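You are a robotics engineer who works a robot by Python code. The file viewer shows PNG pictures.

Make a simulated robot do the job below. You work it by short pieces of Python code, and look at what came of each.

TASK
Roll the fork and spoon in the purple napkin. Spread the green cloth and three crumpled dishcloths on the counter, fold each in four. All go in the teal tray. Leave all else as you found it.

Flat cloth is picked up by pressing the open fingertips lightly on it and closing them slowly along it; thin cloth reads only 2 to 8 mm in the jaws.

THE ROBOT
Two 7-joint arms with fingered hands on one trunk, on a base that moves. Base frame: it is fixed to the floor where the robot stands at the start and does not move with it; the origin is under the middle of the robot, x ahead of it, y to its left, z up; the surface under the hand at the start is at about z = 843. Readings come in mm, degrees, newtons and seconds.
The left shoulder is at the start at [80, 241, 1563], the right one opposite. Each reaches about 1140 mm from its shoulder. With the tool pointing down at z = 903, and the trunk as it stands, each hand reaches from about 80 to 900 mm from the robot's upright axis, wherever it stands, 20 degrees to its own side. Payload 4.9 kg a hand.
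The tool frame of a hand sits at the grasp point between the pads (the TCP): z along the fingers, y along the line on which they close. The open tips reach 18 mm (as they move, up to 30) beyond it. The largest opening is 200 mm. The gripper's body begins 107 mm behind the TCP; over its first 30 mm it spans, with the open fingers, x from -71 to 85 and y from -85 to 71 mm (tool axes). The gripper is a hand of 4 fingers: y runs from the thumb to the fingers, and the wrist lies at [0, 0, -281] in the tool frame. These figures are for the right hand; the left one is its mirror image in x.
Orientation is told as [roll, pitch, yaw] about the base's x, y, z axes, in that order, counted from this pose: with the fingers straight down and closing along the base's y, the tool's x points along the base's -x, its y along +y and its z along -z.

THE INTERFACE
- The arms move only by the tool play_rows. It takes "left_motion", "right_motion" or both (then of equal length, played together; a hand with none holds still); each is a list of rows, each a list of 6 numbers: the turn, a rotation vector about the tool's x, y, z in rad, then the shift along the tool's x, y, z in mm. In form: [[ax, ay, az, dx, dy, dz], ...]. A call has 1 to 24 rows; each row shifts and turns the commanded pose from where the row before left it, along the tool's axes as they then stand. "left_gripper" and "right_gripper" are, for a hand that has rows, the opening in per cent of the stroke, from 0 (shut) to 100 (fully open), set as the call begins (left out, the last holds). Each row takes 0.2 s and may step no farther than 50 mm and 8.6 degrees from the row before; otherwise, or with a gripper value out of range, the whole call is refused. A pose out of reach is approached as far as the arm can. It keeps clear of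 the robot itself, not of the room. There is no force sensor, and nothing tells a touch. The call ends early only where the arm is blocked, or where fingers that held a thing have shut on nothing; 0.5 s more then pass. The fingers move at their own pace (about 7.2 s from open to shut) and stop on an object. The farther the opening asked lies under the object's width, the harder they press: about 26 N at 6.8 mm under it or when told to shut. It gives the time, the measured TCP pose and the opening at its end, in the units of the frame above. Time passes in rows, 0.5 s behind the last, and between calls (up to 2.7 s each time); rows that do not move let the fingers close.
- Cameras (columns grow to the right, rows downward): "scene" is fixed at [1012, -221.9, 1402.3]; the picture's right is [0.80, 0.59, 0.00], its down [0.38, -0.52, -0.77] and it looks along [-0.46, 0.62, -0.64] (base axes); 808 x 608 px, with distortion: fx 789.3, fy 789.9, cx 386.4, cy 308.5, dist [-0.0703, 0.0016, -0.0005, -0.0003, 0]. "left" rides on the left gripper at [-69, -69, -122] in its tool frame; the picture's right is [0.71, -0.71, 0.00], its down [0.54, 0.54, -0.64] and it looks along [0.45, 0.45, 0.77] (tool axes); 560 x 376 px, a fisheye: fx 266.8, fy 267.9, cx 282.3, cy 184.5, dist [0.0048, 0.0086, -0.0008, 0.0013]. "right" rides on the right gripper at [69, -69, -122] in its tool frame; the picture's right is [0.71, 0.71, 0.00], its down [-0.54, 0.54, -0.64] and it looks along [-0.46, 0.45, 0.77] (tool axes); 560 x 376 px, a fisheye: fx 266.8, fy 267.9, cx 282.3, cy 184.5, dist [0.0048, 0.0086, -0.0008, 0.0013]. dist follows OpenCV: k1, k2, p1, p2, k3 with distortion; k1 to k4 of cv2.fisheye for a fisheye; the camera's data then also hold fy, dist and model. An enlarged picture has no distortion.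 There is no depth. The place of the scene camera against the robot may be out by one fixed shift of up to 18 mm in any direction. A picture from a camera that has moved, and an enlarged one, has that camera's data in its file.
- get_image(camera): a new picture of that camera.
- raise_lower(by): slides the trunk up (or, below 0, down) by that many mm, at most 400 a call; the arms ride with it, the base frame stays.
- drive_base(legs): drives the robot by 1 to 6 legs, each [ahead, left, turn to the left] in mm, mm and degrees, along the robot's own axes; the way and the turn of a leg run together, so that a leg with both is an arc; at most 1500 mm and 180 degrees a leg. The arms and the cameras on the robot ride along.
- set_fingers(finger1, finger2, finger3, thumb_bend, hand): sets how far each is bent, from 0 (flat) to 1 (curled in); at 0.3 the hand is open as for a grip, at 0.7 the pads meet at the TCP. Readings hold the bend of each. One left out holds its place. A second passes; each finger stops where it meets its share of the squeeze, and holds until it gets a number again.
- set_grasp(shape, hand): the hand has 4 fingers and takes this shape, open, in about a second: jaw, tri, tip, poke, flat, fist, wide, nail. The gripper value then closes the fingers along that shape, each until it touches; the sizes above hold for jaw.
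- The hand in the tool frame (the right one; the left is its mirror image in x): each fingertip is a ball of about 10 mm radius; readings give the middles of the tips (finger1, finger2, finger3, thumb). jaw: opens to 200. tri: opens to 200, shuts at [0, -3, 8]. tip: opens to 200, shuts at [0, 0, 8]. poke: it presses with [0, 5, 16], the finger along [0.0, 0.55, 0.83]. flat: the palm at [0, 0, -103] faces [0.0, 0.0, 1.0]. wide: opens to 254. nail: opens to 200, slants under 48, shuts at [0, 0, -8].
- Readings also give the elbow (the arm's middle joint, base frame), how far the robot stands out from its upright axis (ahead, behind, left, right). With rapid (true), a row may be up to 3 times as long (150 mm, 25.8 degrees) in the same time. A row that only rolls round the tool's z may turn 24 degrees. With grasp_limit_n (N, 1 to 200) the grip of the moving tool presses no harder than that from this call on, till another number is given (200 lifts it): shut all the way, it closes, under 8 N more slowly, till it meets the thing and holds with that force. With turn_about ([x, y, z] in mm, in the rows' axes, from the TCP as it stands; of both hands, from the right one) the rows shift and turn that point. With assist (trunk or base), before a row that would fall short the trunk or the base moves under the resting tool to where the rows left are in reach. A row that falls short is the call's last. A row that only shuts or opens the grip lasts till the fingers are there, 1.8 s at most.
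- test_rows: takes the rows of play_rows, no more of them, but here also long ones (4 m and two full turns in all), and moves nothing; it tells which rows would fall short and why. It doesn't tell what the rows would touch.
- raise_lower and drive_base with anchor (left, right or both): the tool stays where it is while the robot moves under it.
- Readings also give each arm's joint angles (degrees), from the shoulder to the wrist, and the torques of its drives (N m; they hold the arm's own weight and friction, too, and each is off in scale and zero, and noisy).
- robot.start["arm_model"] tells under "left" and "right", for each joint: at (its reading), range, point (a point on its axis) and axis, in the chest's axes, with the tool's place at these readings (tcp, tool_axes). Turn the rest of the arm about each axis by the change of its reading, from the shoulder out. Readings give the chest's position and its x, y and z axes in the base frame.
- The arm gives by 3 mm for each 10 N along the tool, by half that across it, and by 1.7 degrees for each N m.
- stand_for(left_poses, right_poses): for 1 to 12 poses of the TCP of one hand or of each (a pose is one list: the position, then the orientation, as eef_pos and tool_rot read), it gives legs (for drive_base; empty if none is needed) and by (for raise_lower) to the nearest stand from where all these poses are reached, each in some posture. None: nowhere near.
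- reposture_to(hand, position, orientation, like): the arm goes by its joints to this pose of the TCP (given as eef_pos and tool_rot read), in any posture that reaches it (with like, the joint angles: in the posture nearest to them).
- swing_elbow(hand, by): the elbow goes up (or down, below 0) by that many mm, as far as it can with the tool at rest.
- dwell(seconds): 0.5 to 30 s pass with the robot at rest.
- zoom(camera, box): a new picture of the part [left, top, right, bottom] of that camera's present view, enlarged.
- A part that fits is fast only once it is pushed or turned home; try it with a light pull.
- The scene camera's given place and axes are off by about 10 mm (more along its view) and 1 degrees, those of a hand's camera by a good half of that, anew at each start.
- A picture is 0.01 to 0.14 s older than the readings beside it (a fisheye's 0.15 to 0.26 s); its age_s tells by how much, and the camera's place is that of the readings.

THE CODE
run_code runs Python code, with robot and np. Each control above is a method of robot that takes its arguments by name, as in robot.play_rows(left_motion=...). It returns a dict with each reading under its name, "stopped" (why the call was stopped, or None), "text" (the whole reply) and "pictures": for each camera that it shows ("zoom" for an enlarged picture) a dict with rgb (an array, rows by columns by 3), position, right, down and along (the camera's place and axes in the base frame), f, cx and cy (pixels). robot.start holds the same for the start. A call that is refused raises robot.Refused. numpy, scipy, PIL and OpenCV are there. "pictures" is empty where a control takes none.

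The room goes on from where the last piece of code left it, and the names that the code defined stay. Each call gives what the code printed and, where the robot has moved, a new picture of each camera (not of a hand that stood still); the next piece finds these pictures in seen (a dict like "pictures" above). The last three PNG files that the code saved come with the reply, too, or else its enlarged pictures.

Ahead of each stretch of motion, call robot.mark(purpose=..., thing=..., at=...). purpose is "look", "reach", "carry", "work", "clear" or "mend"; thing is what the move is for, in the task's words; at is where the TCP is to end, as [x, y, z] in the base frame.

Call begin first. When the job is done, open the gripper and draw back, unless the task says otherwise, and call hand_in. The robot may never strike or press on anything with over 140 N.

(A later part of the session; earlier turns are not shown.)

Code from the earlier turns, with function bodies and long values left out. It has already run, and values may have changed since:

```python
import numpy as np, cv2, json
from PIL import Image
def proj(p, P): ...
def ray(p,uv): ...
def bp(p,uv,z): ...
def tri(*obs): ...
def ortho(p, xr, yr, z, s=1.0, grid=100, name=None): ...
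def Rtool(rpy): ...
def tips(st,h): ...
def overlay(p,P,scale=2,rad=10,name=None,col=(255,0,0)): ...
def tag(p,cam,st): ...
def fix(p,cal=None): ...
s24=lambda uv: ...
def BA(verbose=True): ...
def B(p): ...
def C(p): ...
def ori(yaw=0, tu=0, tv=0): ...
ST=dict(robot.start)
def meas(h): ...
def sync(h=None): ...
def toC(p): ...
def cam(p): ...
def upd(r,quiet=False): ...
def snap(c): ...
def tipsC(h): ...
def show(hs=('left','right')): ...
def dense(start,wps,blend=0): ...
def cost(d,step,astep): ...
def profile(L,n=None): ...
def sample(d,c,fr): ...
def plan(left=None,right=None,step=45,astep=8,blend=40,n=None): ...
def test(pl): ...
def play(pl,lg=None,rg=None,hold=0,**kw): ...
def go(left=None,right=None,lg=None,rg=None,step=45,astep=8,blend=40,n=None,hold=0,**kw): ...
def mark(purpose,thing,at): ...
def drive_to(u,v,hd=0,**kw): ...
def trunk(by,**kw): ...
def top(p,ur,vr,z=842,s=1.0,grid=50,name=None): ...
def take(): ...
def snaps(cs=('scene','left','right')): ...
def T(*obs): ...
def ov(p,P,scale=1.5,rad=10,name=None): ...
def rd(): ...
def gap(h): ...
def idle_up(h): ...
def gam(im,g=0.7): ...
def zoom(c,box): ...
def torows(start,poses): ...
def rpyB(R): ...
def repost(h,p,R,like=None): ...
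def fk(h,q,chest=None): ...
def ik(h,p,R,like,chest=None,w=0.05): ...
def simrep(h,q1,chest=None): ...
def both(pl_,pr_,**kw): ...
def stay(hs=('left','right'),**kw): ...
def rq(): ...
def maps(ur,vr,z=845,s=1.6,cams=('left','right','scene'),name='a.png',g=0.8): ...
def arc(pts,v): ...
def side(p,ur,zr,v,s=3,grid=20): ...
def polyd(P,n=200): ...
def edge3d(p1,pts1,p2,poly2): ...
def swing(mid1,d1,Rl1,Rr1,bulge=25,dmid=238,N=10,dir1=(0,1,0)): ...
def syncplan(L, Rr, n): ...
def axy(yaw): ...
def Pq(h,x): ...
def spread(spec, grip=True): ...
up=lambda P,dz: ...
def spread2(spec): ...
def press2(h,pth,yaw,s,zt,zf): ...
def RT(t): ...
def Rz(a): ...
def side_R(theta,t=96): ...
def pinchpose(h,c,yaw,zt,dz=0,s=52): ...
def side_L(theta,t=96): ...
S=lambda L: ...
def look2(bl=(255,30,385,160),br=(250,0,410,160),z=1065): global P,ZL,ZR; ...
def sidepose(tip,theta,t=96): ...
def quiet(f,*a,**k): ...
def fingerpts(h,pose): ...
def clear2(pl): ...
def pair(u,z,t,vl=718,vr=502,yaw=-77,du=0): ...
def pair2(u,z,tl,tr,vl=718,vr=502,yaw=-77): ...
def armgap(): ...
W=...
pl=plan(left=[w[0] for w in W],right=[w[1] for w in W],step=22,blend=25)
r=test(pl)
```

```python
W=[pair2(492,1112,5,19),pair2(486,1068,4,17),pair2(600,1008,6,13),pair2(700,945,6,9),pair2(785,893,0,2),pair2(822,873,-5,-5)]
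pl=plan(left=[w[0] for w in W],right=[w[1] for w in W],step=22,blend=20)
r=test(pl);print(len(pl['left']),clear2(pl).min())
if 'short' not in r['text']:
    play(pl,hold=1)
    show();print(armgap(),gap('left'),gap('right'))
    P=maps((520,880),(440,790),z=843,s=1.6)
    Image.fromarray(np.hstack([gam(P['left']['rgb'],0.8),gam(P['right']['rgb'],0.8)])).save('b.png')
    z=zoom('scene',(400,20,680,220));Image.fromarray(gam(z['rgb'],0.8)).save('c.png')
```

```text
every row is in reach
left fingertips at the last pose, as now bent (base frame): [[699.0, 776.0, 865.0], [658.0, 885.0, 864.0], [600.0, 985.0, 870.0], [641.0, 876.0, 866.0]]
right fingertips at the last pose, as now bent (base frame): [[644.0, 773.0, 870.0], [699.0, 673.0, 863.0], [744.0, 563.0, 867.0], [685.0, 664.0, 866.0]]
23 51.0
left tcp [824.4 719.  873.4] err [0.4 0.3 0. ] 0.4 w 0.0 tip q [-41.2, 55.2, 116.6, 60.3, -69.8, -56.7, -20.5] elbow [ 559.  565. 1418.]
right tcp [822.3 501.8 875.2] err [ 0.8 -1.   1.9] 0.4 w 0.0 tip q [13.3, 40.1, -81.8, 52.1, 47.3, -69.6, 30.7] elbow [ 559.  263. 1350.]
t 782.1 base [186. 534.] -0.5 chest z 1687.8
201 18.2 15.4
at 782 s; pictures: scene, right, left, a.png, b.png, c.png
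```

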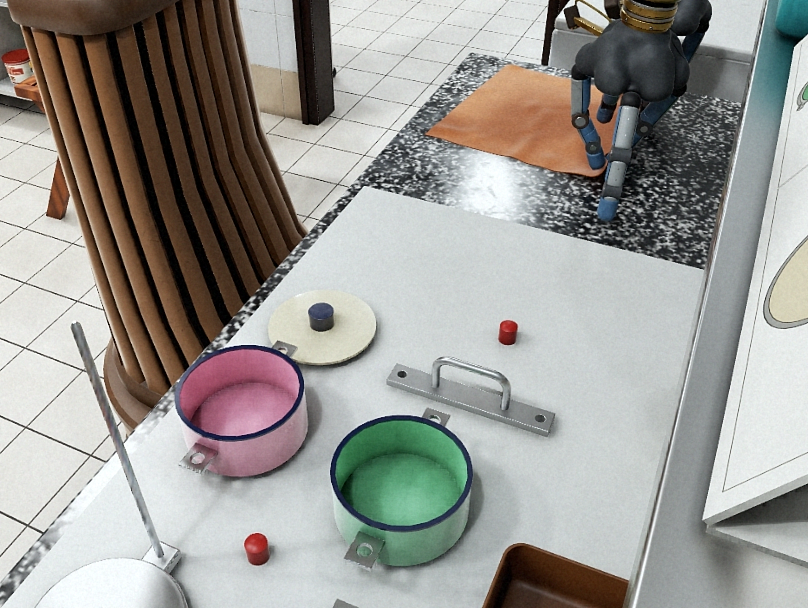

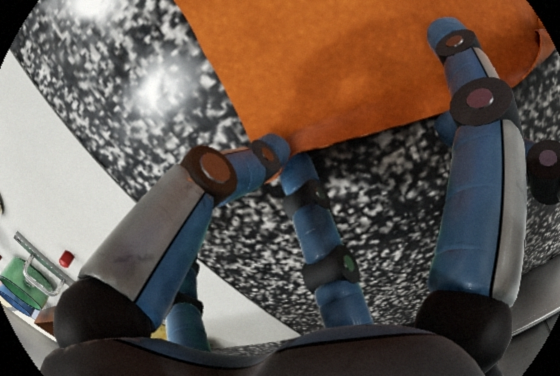

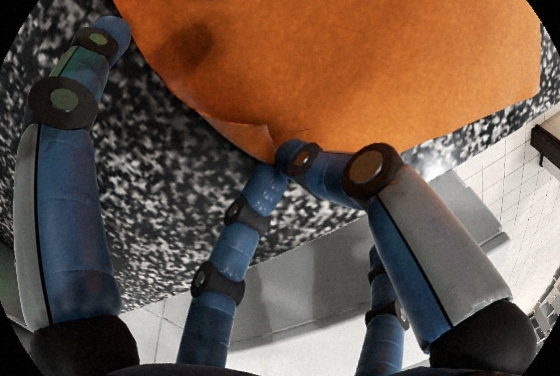

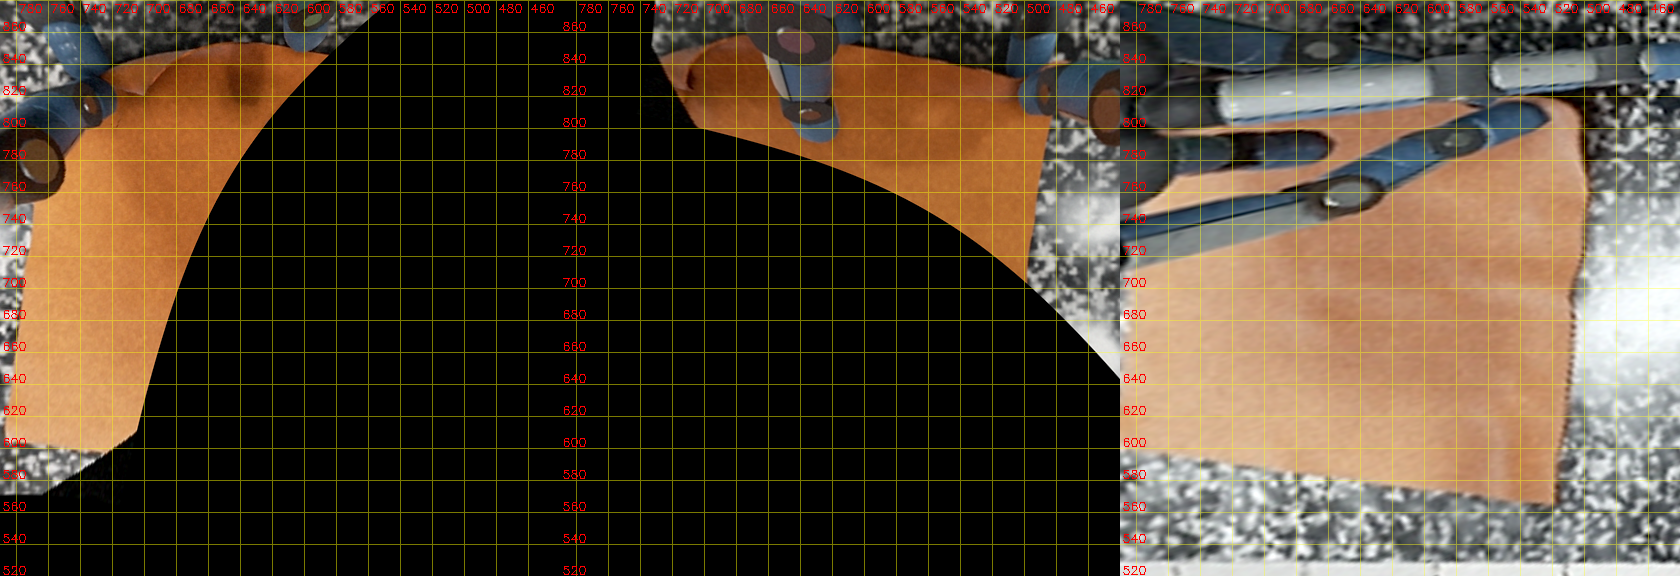

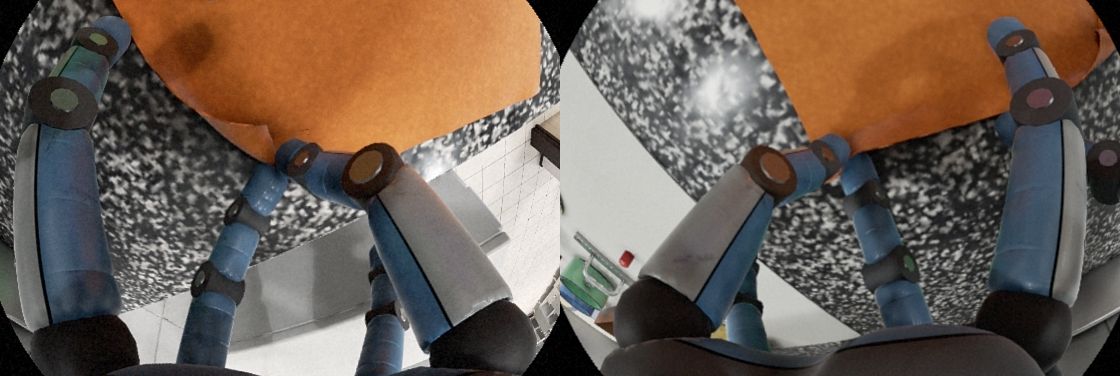

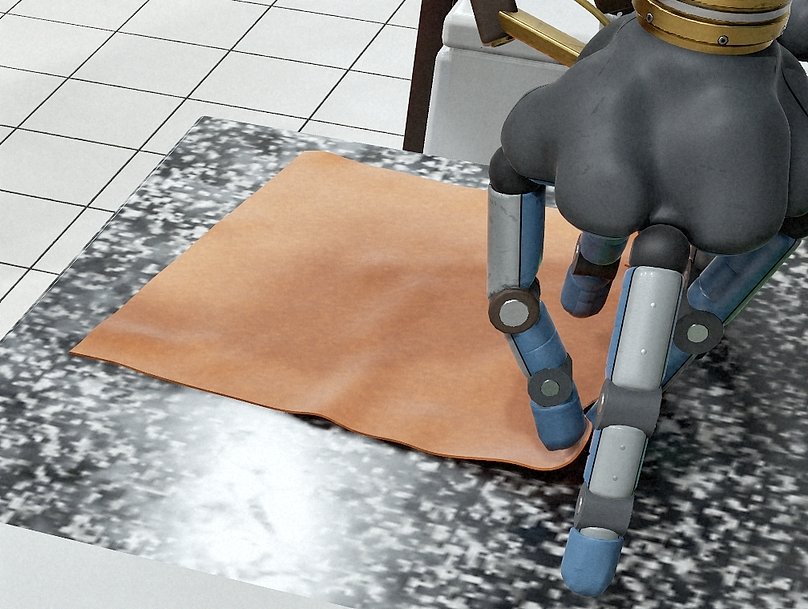

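```python
mark('clear','orange dishcloth',(800,740,950))
go(left=[(Pq('left',(842,728,871)),ori(-77,-5))],right=[(Pq('right',(832,498,873)),ori(-77,-5))],lg=12,rg=12,step=5)
go(left=[(Pq('left',(856,736,895)),ori(-77,-3)),(Pq('left',(815,750,955)),ori(-77,0))],right=[(Pq('right',(838,496,900)),ori(-77,-3)),(Pq('right',(790,505,955)),ori(-77,0))],lg=19,rg=19,step=24,blend=20)
show()
P=maps((540,920),(460,820),z=843,s=1.6)
z=zoom('scene',(400,20,680,220));Image.fromarray(gam(z['rgb'],0.8)).save('c.png')
```

```text
left tcp [817.3 750.6 955.5] err [ 0.3 -0.1  0.1] 0.2 w 37.8 tip q [-47.3, 62.5, 119.7, 81.6, -62.6, -59.4, -36.1] elbow [ 554.  513. 1463.]
right tcp [789.5 504.6 957.2] err [ 0.  -1.2  1.9] 0.3 w 38.5 tip q [29.1, 38.4, -90.7, 79.1, 38.7, -80.7, 41.7] elbow [ 527.  192. 1337.]
t 785.6 base [186. 534.] -0.5 chest z 1687.5
at 786 s; pictures: scene, right, left, a.png, c.png
```

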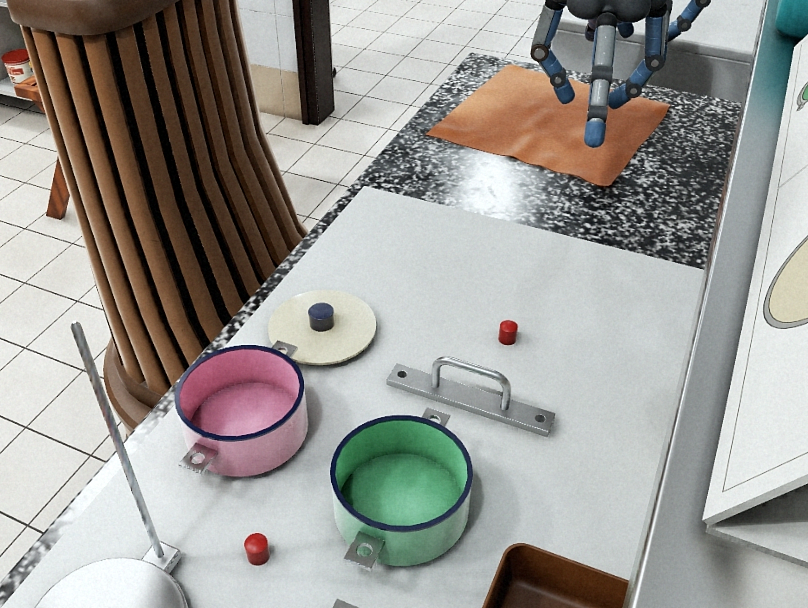

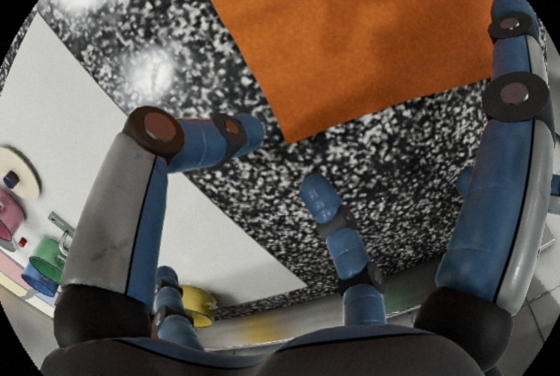

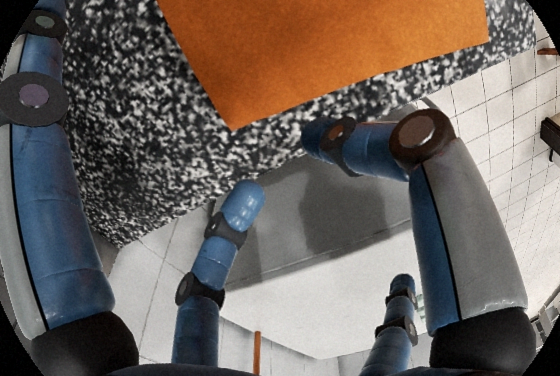

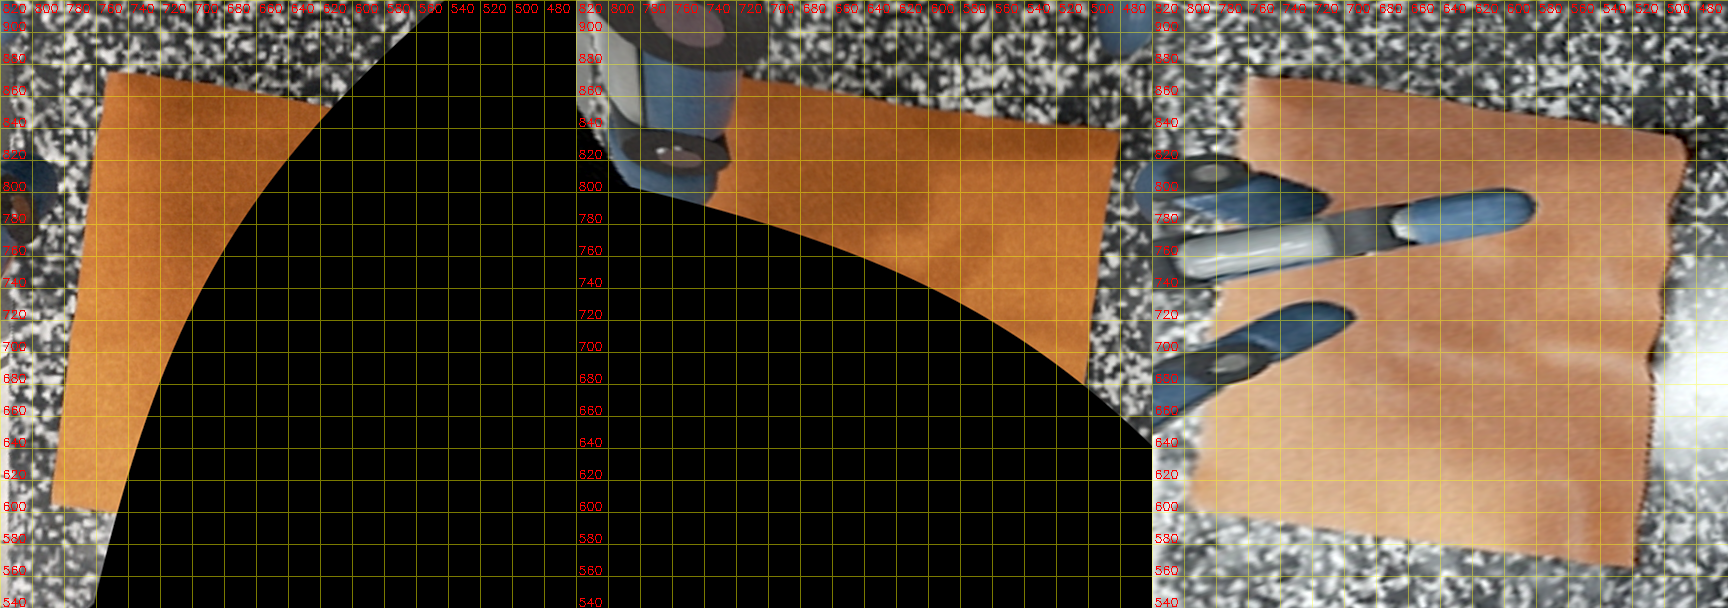

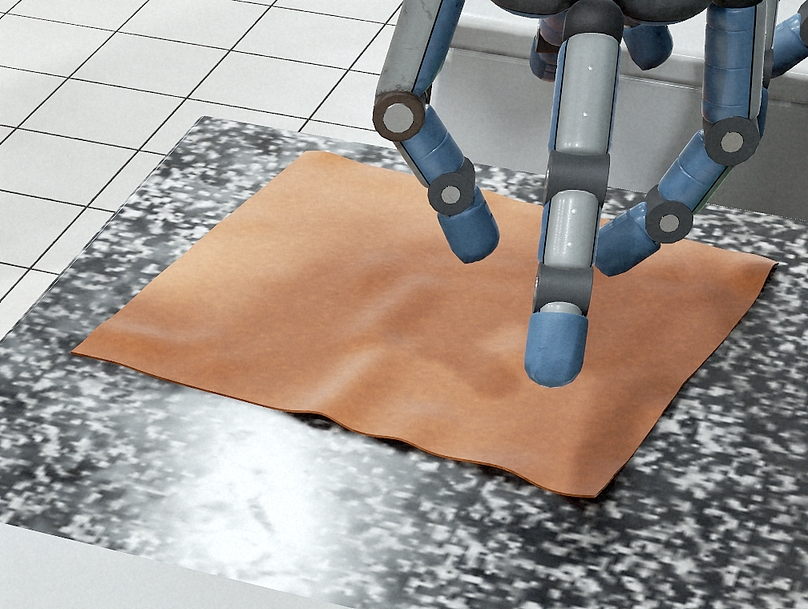

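```python
pL=pinchpose('left',(736.5,748),-86,849.3,s=60);pR=pinchpose('right',(705.5,521),-86,849.3,s=60)
mark('reach','orange dishcloth',pL[0])
r=upd(robot.swing_elbow(hand='left',by=-260));print(r['text'].split('time_s')[0][:300]);show(('left',))
pl=plan(left=[up(pL,60),up(pL,22)],right=[up(pR,60),up(pR,22)],step=28,blend=30)
r=test(pl)
if 'short' not in r['text']:
    play(pl,lg=20,rg=20,hold=1)
    show();print(tipsC('left').round(1));print(tipsC('right').round(1))
    P=maps((540,920),(460,820),z=843,s=1.6)
```

```text
left tcp [817.3 751.7 955.2] err [ 0.3  1.  -0.2] 0.2 w 37.8 tip q [-39.9, 16.0, 48.8, 81.2, -12.2, -91.5, 5.1] elbow [ 401.  701. 1266.]
t 788.6 base [186. 534.] -0.5 chest z 1688.0
every row is in reach
left fingertips at the last pose, as now bent (base frame): [[601.0, 751.0, 893.0], [587.0, 899.0, 872.0], [519.0, 1031.0, 894.0], [533.0, 883.0, 871.0]]
right fingertips at the last pose, as now bent (base frame): [[534.0, 801.0, 895.0], [604.0, 670.0, 874.0], [617.0, 521.0, 895.0], [549.0, 653.0, 872.0]]
left tcp [739.6 748.6 880.1] err [ 1.2 -0.1  0.4] 0.3 w 40.8 tip q [-46.5, 3.5, 46.5, 82.1, -2.5, -83.7, 4.5] elbow [ 326.  754. 1243.]
right tcp [706.1 520.8 881.1] err [ 1.2 -1.   1.5] 0.3 w 40.0 tip q [34.9, 29.0, -98.0, 79.1, 28.2, -75.7, 52.6] elbow [ 462.  204. 1294.]
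t 791.2 base [186. 534.] -0.5 chest z 1688.0
[[749.6 603.2 893. ]
 [769.1 750.8 872.2]
 [729.7 893.9 894. ]
 [710.1 746.6 872. ]]
[[694.5 666.6 895.3]
 [735.4 523.  874.2]
 [716.6 375.7 895.6]
 [676.3 518.3 872.3]]
at 791 s; pictures: scene, right, left, a.png
```

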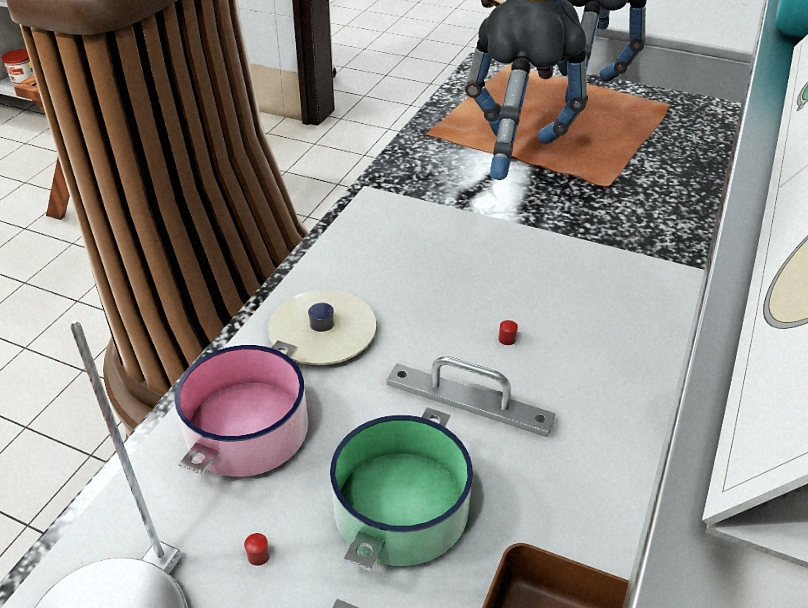

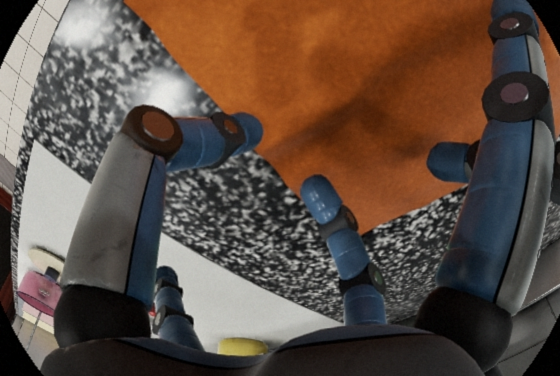

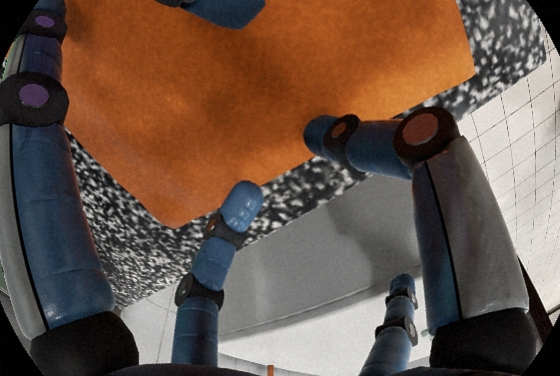

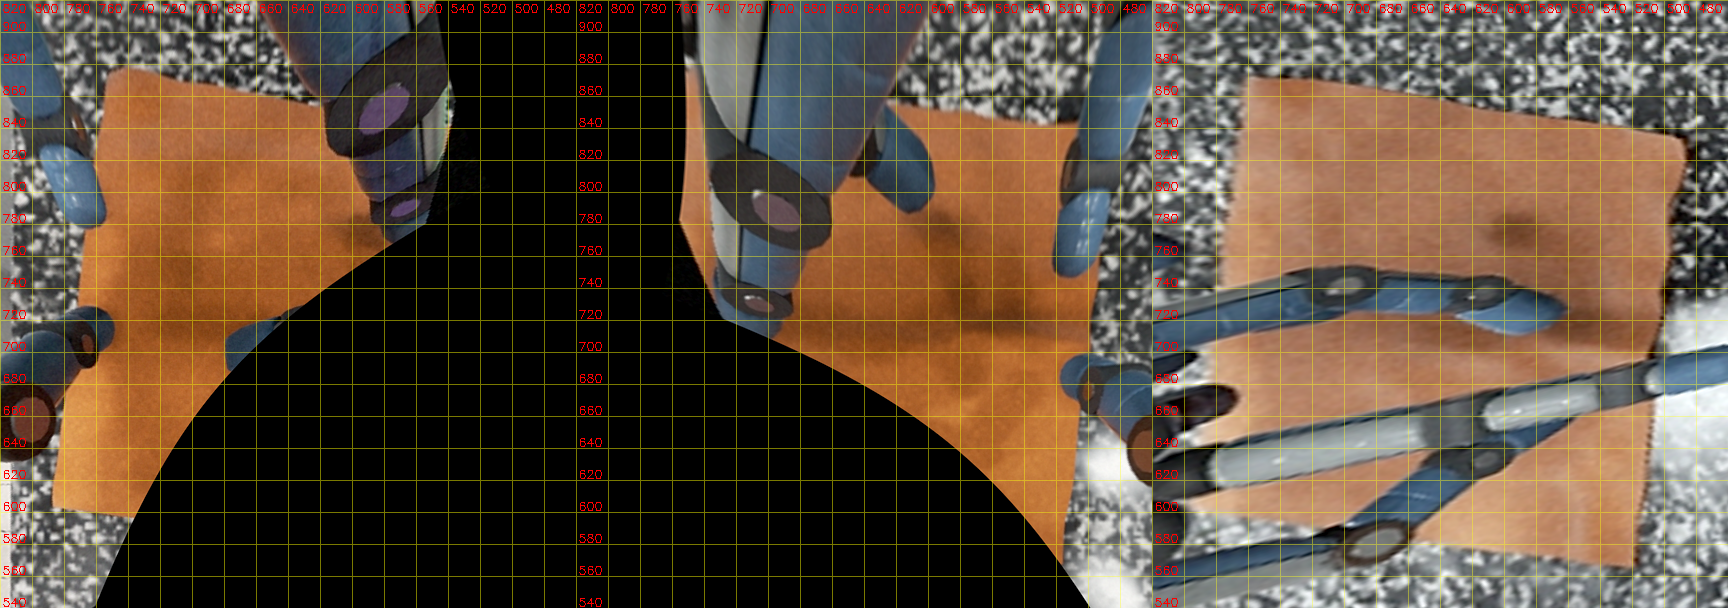

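```python
pL=pinchpose('left',(734.5,748),-86,849.3,s=60);pR=pinchpose('right',(705.5,522),-86,848.6,s=60)
go(left=[pL],right=[pR],step=9,hold=1)
print(tipsC('left').round(1)[[1,3]]);print(tipsC('right').round(1)[[1,3]])
stay(lg=0,rg=0,grasp_limit_n=12)
print(gap('left'),gap('right'));print(tipsC('left').round(1)[[1,3]]);print(tipsC('right').round(1)[[1,3]])
a=zoom('left',(180,60,380,230));b=zoom('right',(180,60,380,230));Image.fromarray(gam(np.hstack([a['rgb'],b['rgb']]),0.8)).save('a.png')
```

```text
[[767.  750.5 851.7]
 [708.3 746.  851.1]]
[[734.5 524.5 853.2]
 [677.7 521.4 852.3]]
17.6 18.0
[[748.5 748.4 852.2]
 [730.9 747.7 851.9]]
[[716.4 523.3 852. ]
 [698.5 521.8 852.4]]
at 795 s; pictures: scene, right, left, a.png
```

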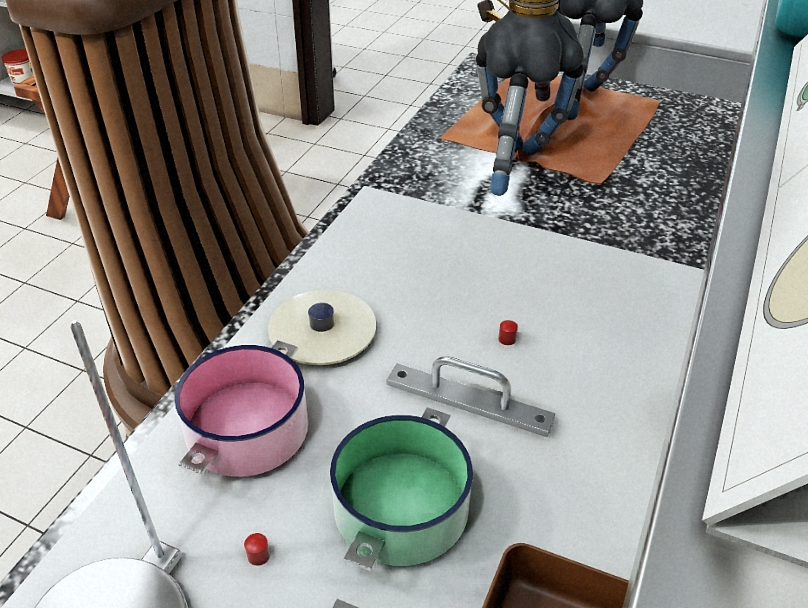

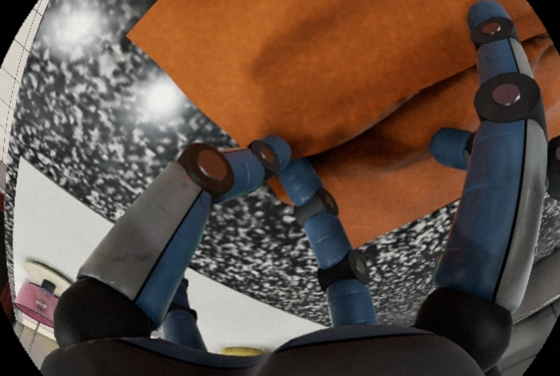

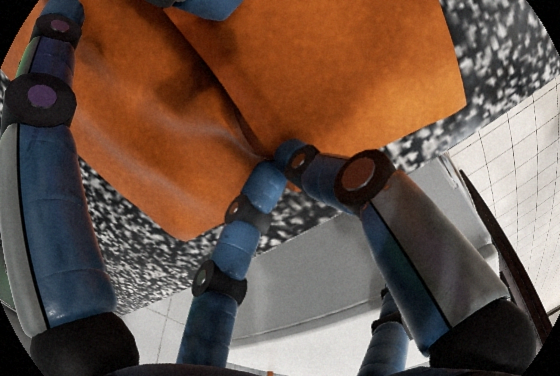

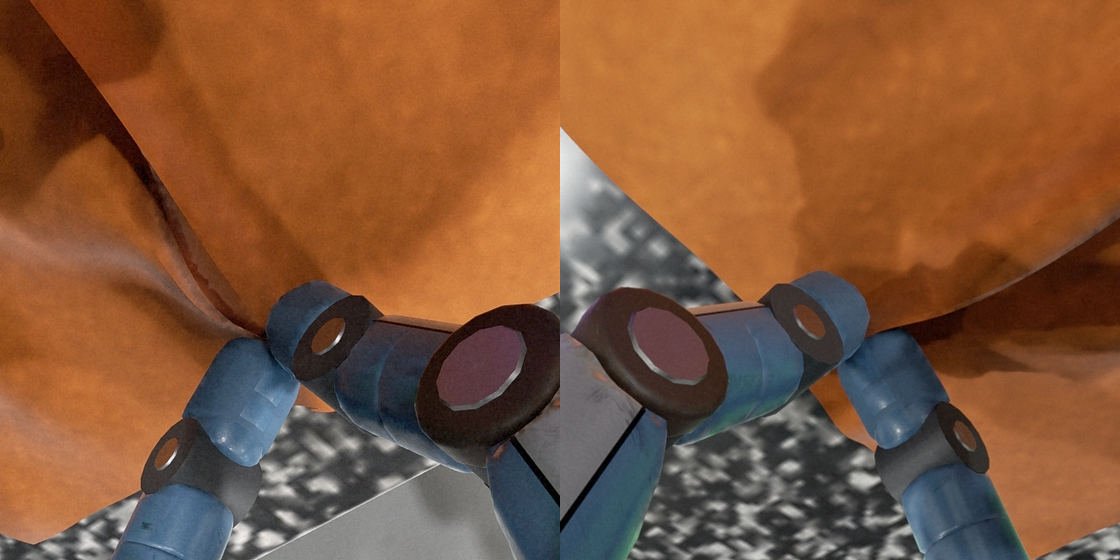

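```python
mark('work','orange dishcloth',(715,748,1010))
go(left=[up(pL,35)],right=[up(pR,35)],step=14)
print(gap('left'),gap('right'))
a=zoom('left',(180,60,380,230));b=zoom('right',(180,60,380,230));Image.fromarray(gam(np.hstack([a['rgb'],b['rgb']]),0.8)).save('a.png')
z=zoom('scene',(400,20,680,220));Image.fromarray(gam(z['rgb'],0.8)).save('c.png')
```

```text
17.6 18.0
at 796 s; pictures: scene, right, left, a.png, c.png
```

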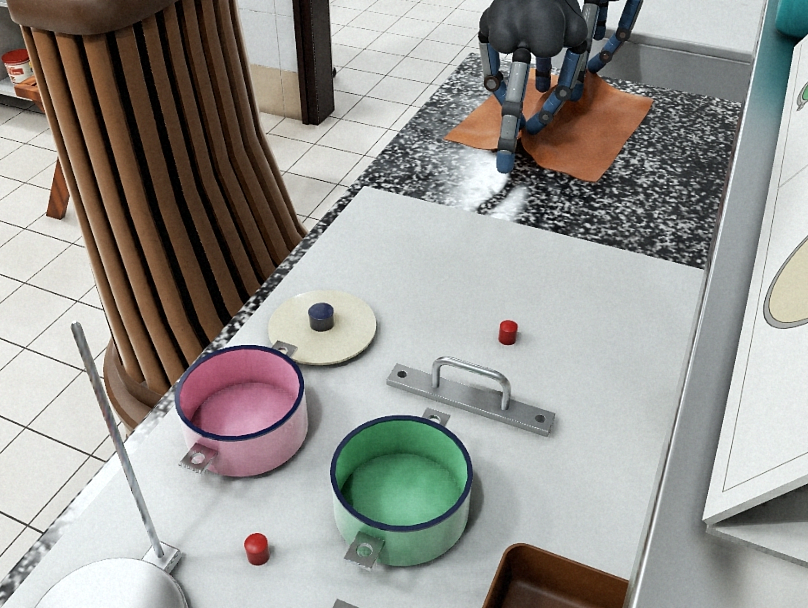

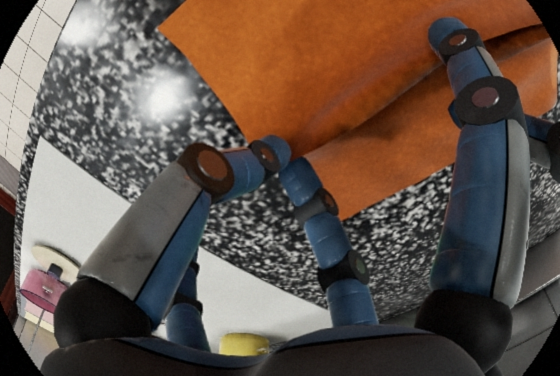

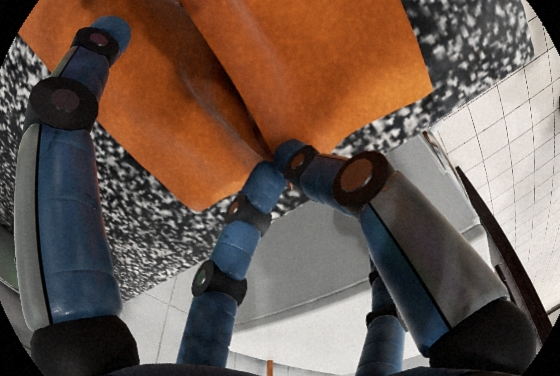

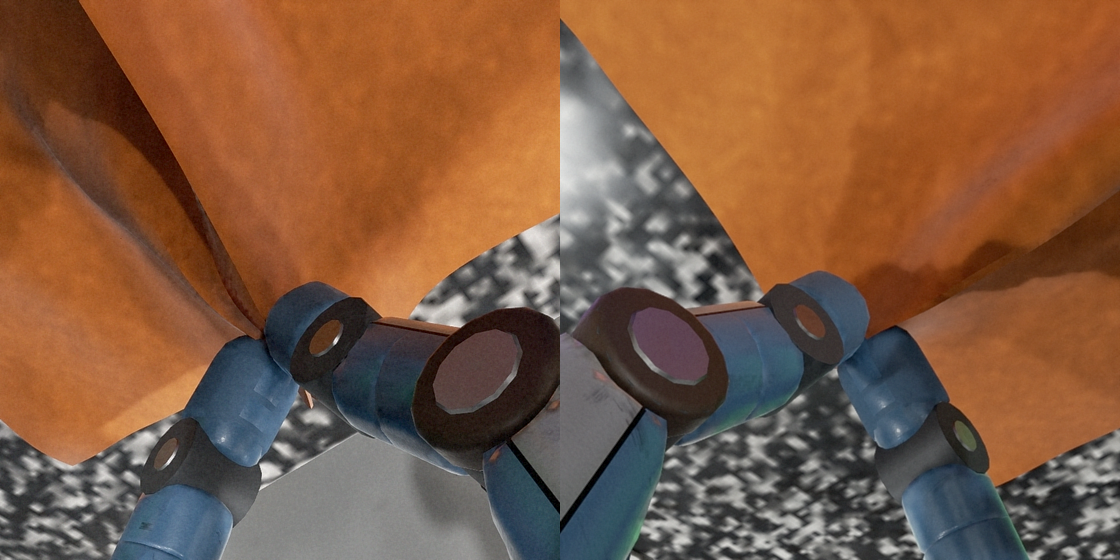

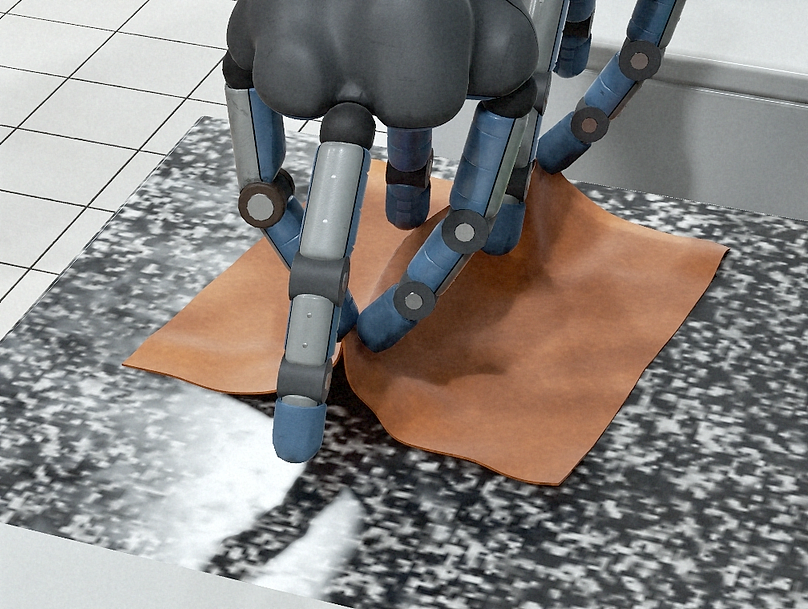

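```python
def pair(u,z,t,vl=728,vr=500,yaw=-78,du=0):
    R=ori(yaw,t,0)
    return (Pq('left',(u+du/2,vl,z)),R),(Pq('right',(u-du/2,vr,z)),R)
W=[pair(716,985,2,746,519,-84,22),pair(640,1015,9,734,506,-79,4)]
pl=plan(left=[w[0] for w in W],right=[w[1] for w in W],step=22,blend=30)
r=test(pl)
if 'short' not in r['text']:
    play(pl,hold=1)
    print(gap('left'),gap('right'))
    P=snaps()
    Image.fromarray(np.hstack([gam(P['left']['rgb'],0.8),gam(P['right']['rgb'],0.8)])).save('b.png')
    z=zoom('scene',(380,0,620,180));Image.fromarray(gam(z['rgb'],0.8)).save('a.png')
```

```text
every row is in reach
left fingertips at the last pose, as now bent (base frame): [[516.0, 751.0, 1012.0], [481.0, 861.0, 1007.0], [425.0, 963.0, 1005.0], [464.0, 854.0, 1004.0]]
right fingertips at the last pose, as now bent (base frame): [[468.0, 739.0, 1007.0], [524.0, 636.0, 1008.0], [560.0, 527.0, 1014.0], [507.0, 629.0, 1006.0]]
17.6 18.0
at 800 s; pictures: scene, right, left, b.png, a.png
```

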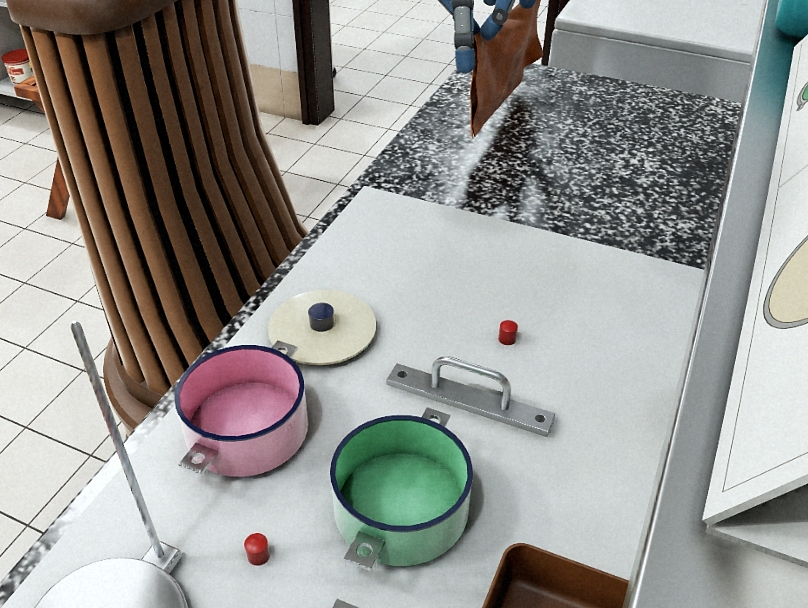

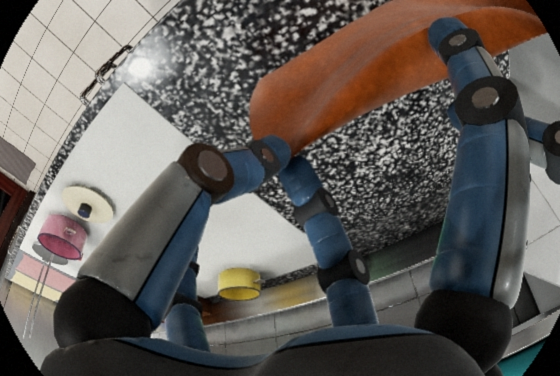

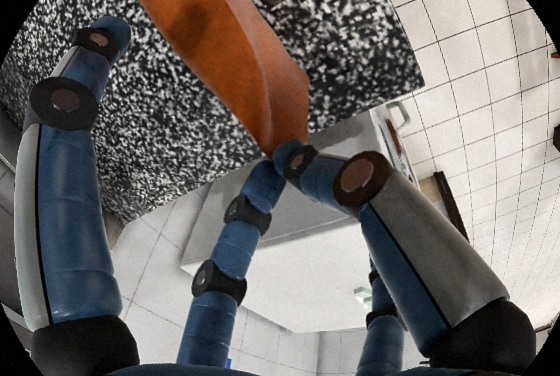

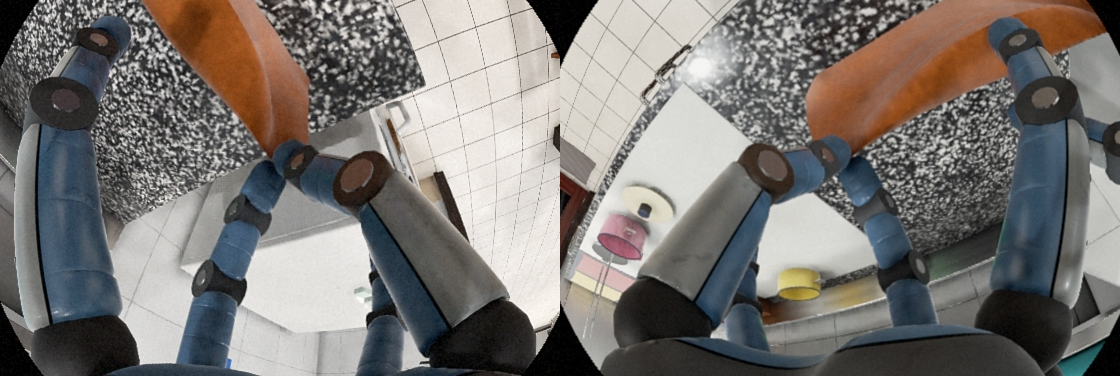

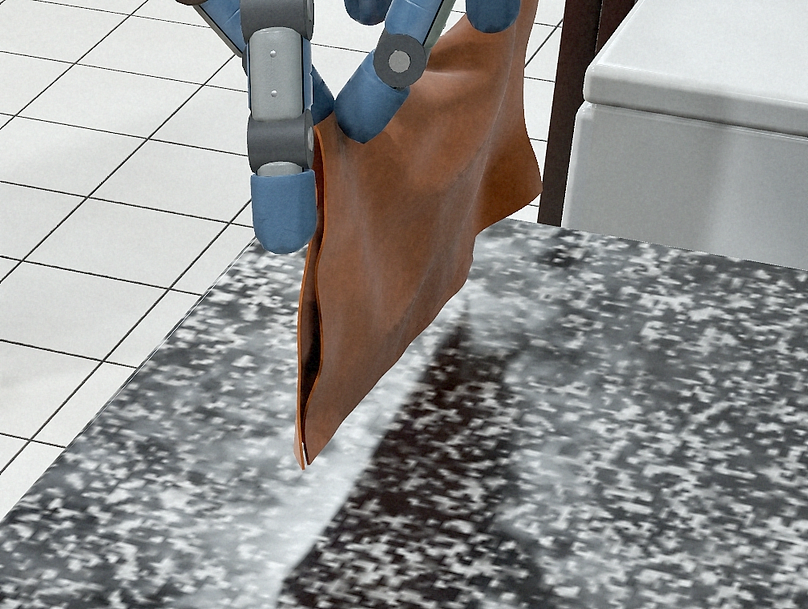

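```python
W=[pair(486,1000,15),pair(484,936,13),pair(560,912,9),pair(640,882,3),pair(692,871,0)]
pl=plan(left=[w[0] for w in W],right=[w[1] for w in W],step=23,blend=22)
r=test(pl)
if 'short' not in r['text']:
    mark('work','orange dishcloth',W[-1][0][0])
    play(pl,hold=1)
    show();print(gap('left'),gap('right'))
    P=maps((500,780),(440,790),z=845,s=1.6)
    z=zoom('scene',(400,30,640,210));Image.fromarray(gam(z['rgb'],0.8)).save('c.png')
```

```text
every row is in reach
left fingertips at the last pose, as now bent (base frame): [[568.0, 757.0, 865.0], [530.0, 865.0, 861.0], [473.0, 967.0, 865.0], [513.0, 858.0, 861.0]]
right fingertips at the last pose, as now bent (base frame): [[520.0, 743.0, 867.0], [577.0, 642.0, 863.0], [616.0, 533.0, 867.0], [561.0, 635.0, 864.0]]
left tcp [694.1 727.7 871.6] err [ 0.1 -1.   0.2] 0.2 w 0.0 tip q [-48.0, -3.6, 39.2, 86.6, 2.3, -83.6, 20.5] elbow [ 288.  788. 1239.]
right tcp [692.5 499.9 873.2] err [ 1.  -0.9  1.9] 0.2 w 0.0 tip q [38.0, 33.2, -105.7, 80.3, 33.2, -73.0, 47.7] elbow [ 475.  177. 1307.]
t 805.8 base [186. 534.] -0.5 chest z 1687.1
17.6 18.0
at 806 s; pictures: scene, right, left, a.png, c.png
```

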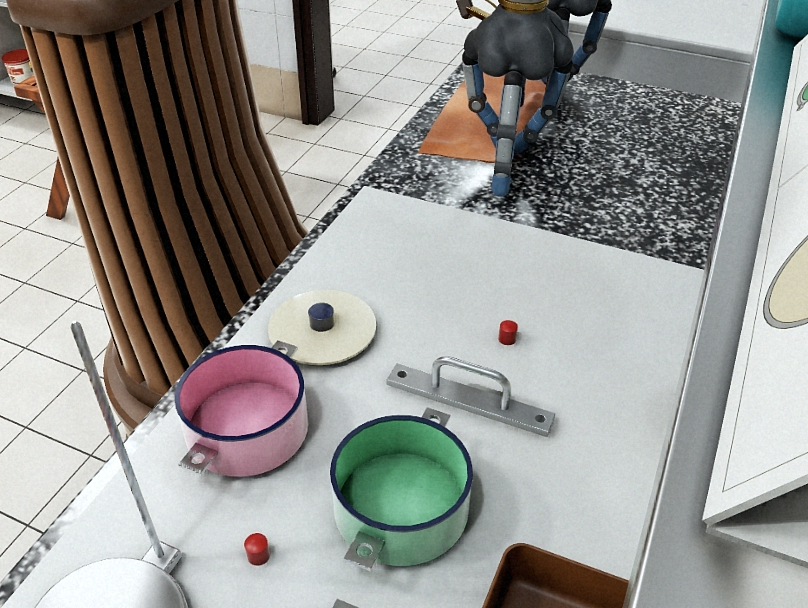

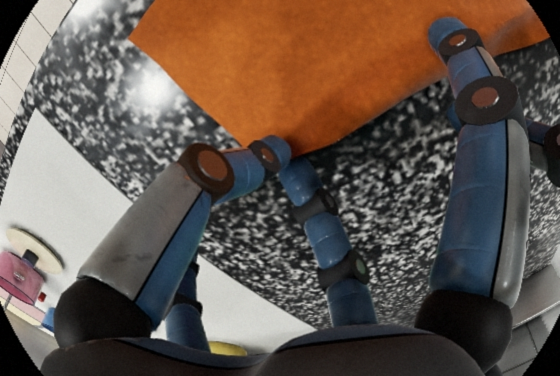

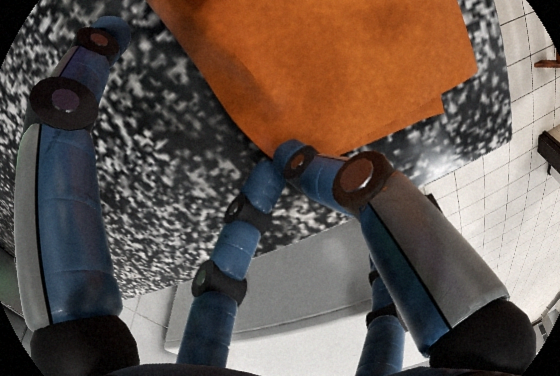

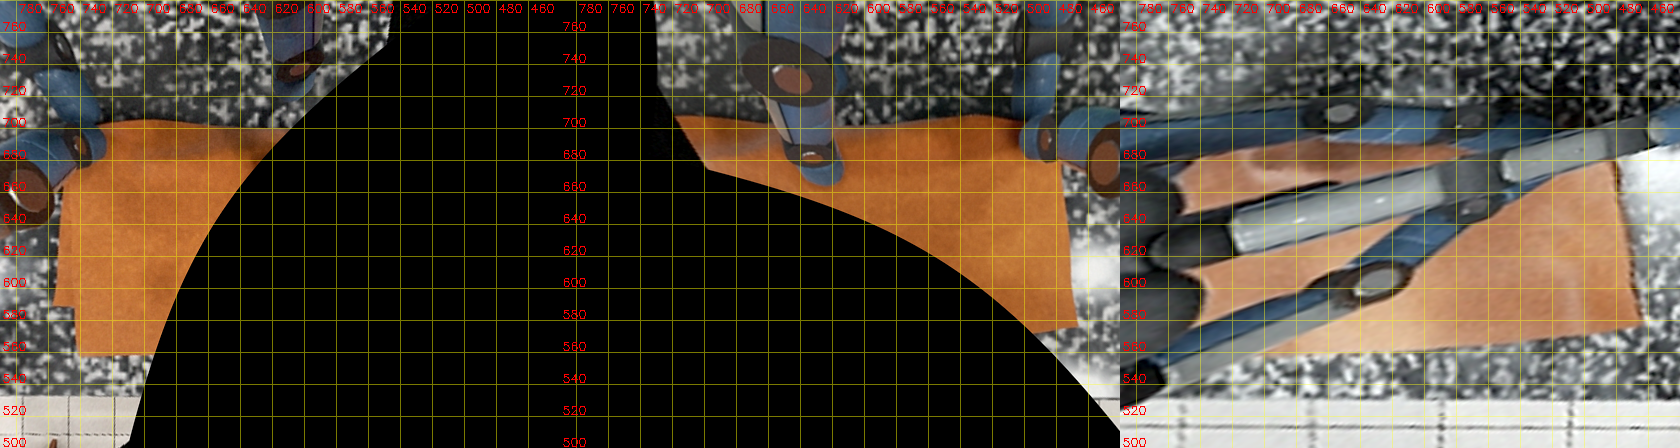

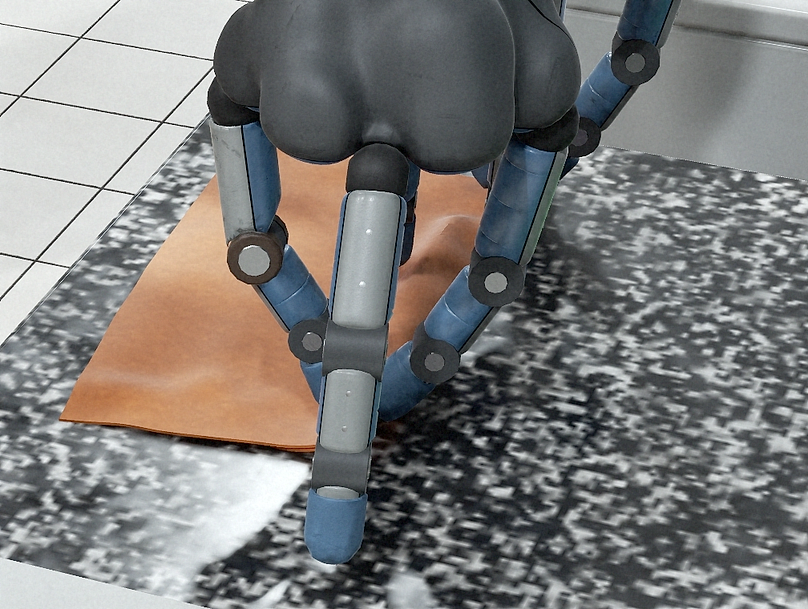

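```python
a=pair(706,872,0,du=6);b=pair(716,905,0)
mark('clear','orange dishcloth',b[0][0])
go(left=[a[0]],right=[a[1]],lg=14,rg=14,step=5,hold=0)
go(left=[b[0],(Pq('left',(690,730,975)),ori(-78))],right=[b[1],(Pq('right',(700,480,985)),ori(-78))],step=30,blend=15,lg=21,rg=21)
P=maps((520,780),(440,790),z=845,s=1.6)
z=zoom('scene',(400,30,640,210));Image.fromarray(gam(z['rgb'],0.8)).save('c.png')
```

```text
at 809 s; pictures: scene, right, left, a.png, c.png
```

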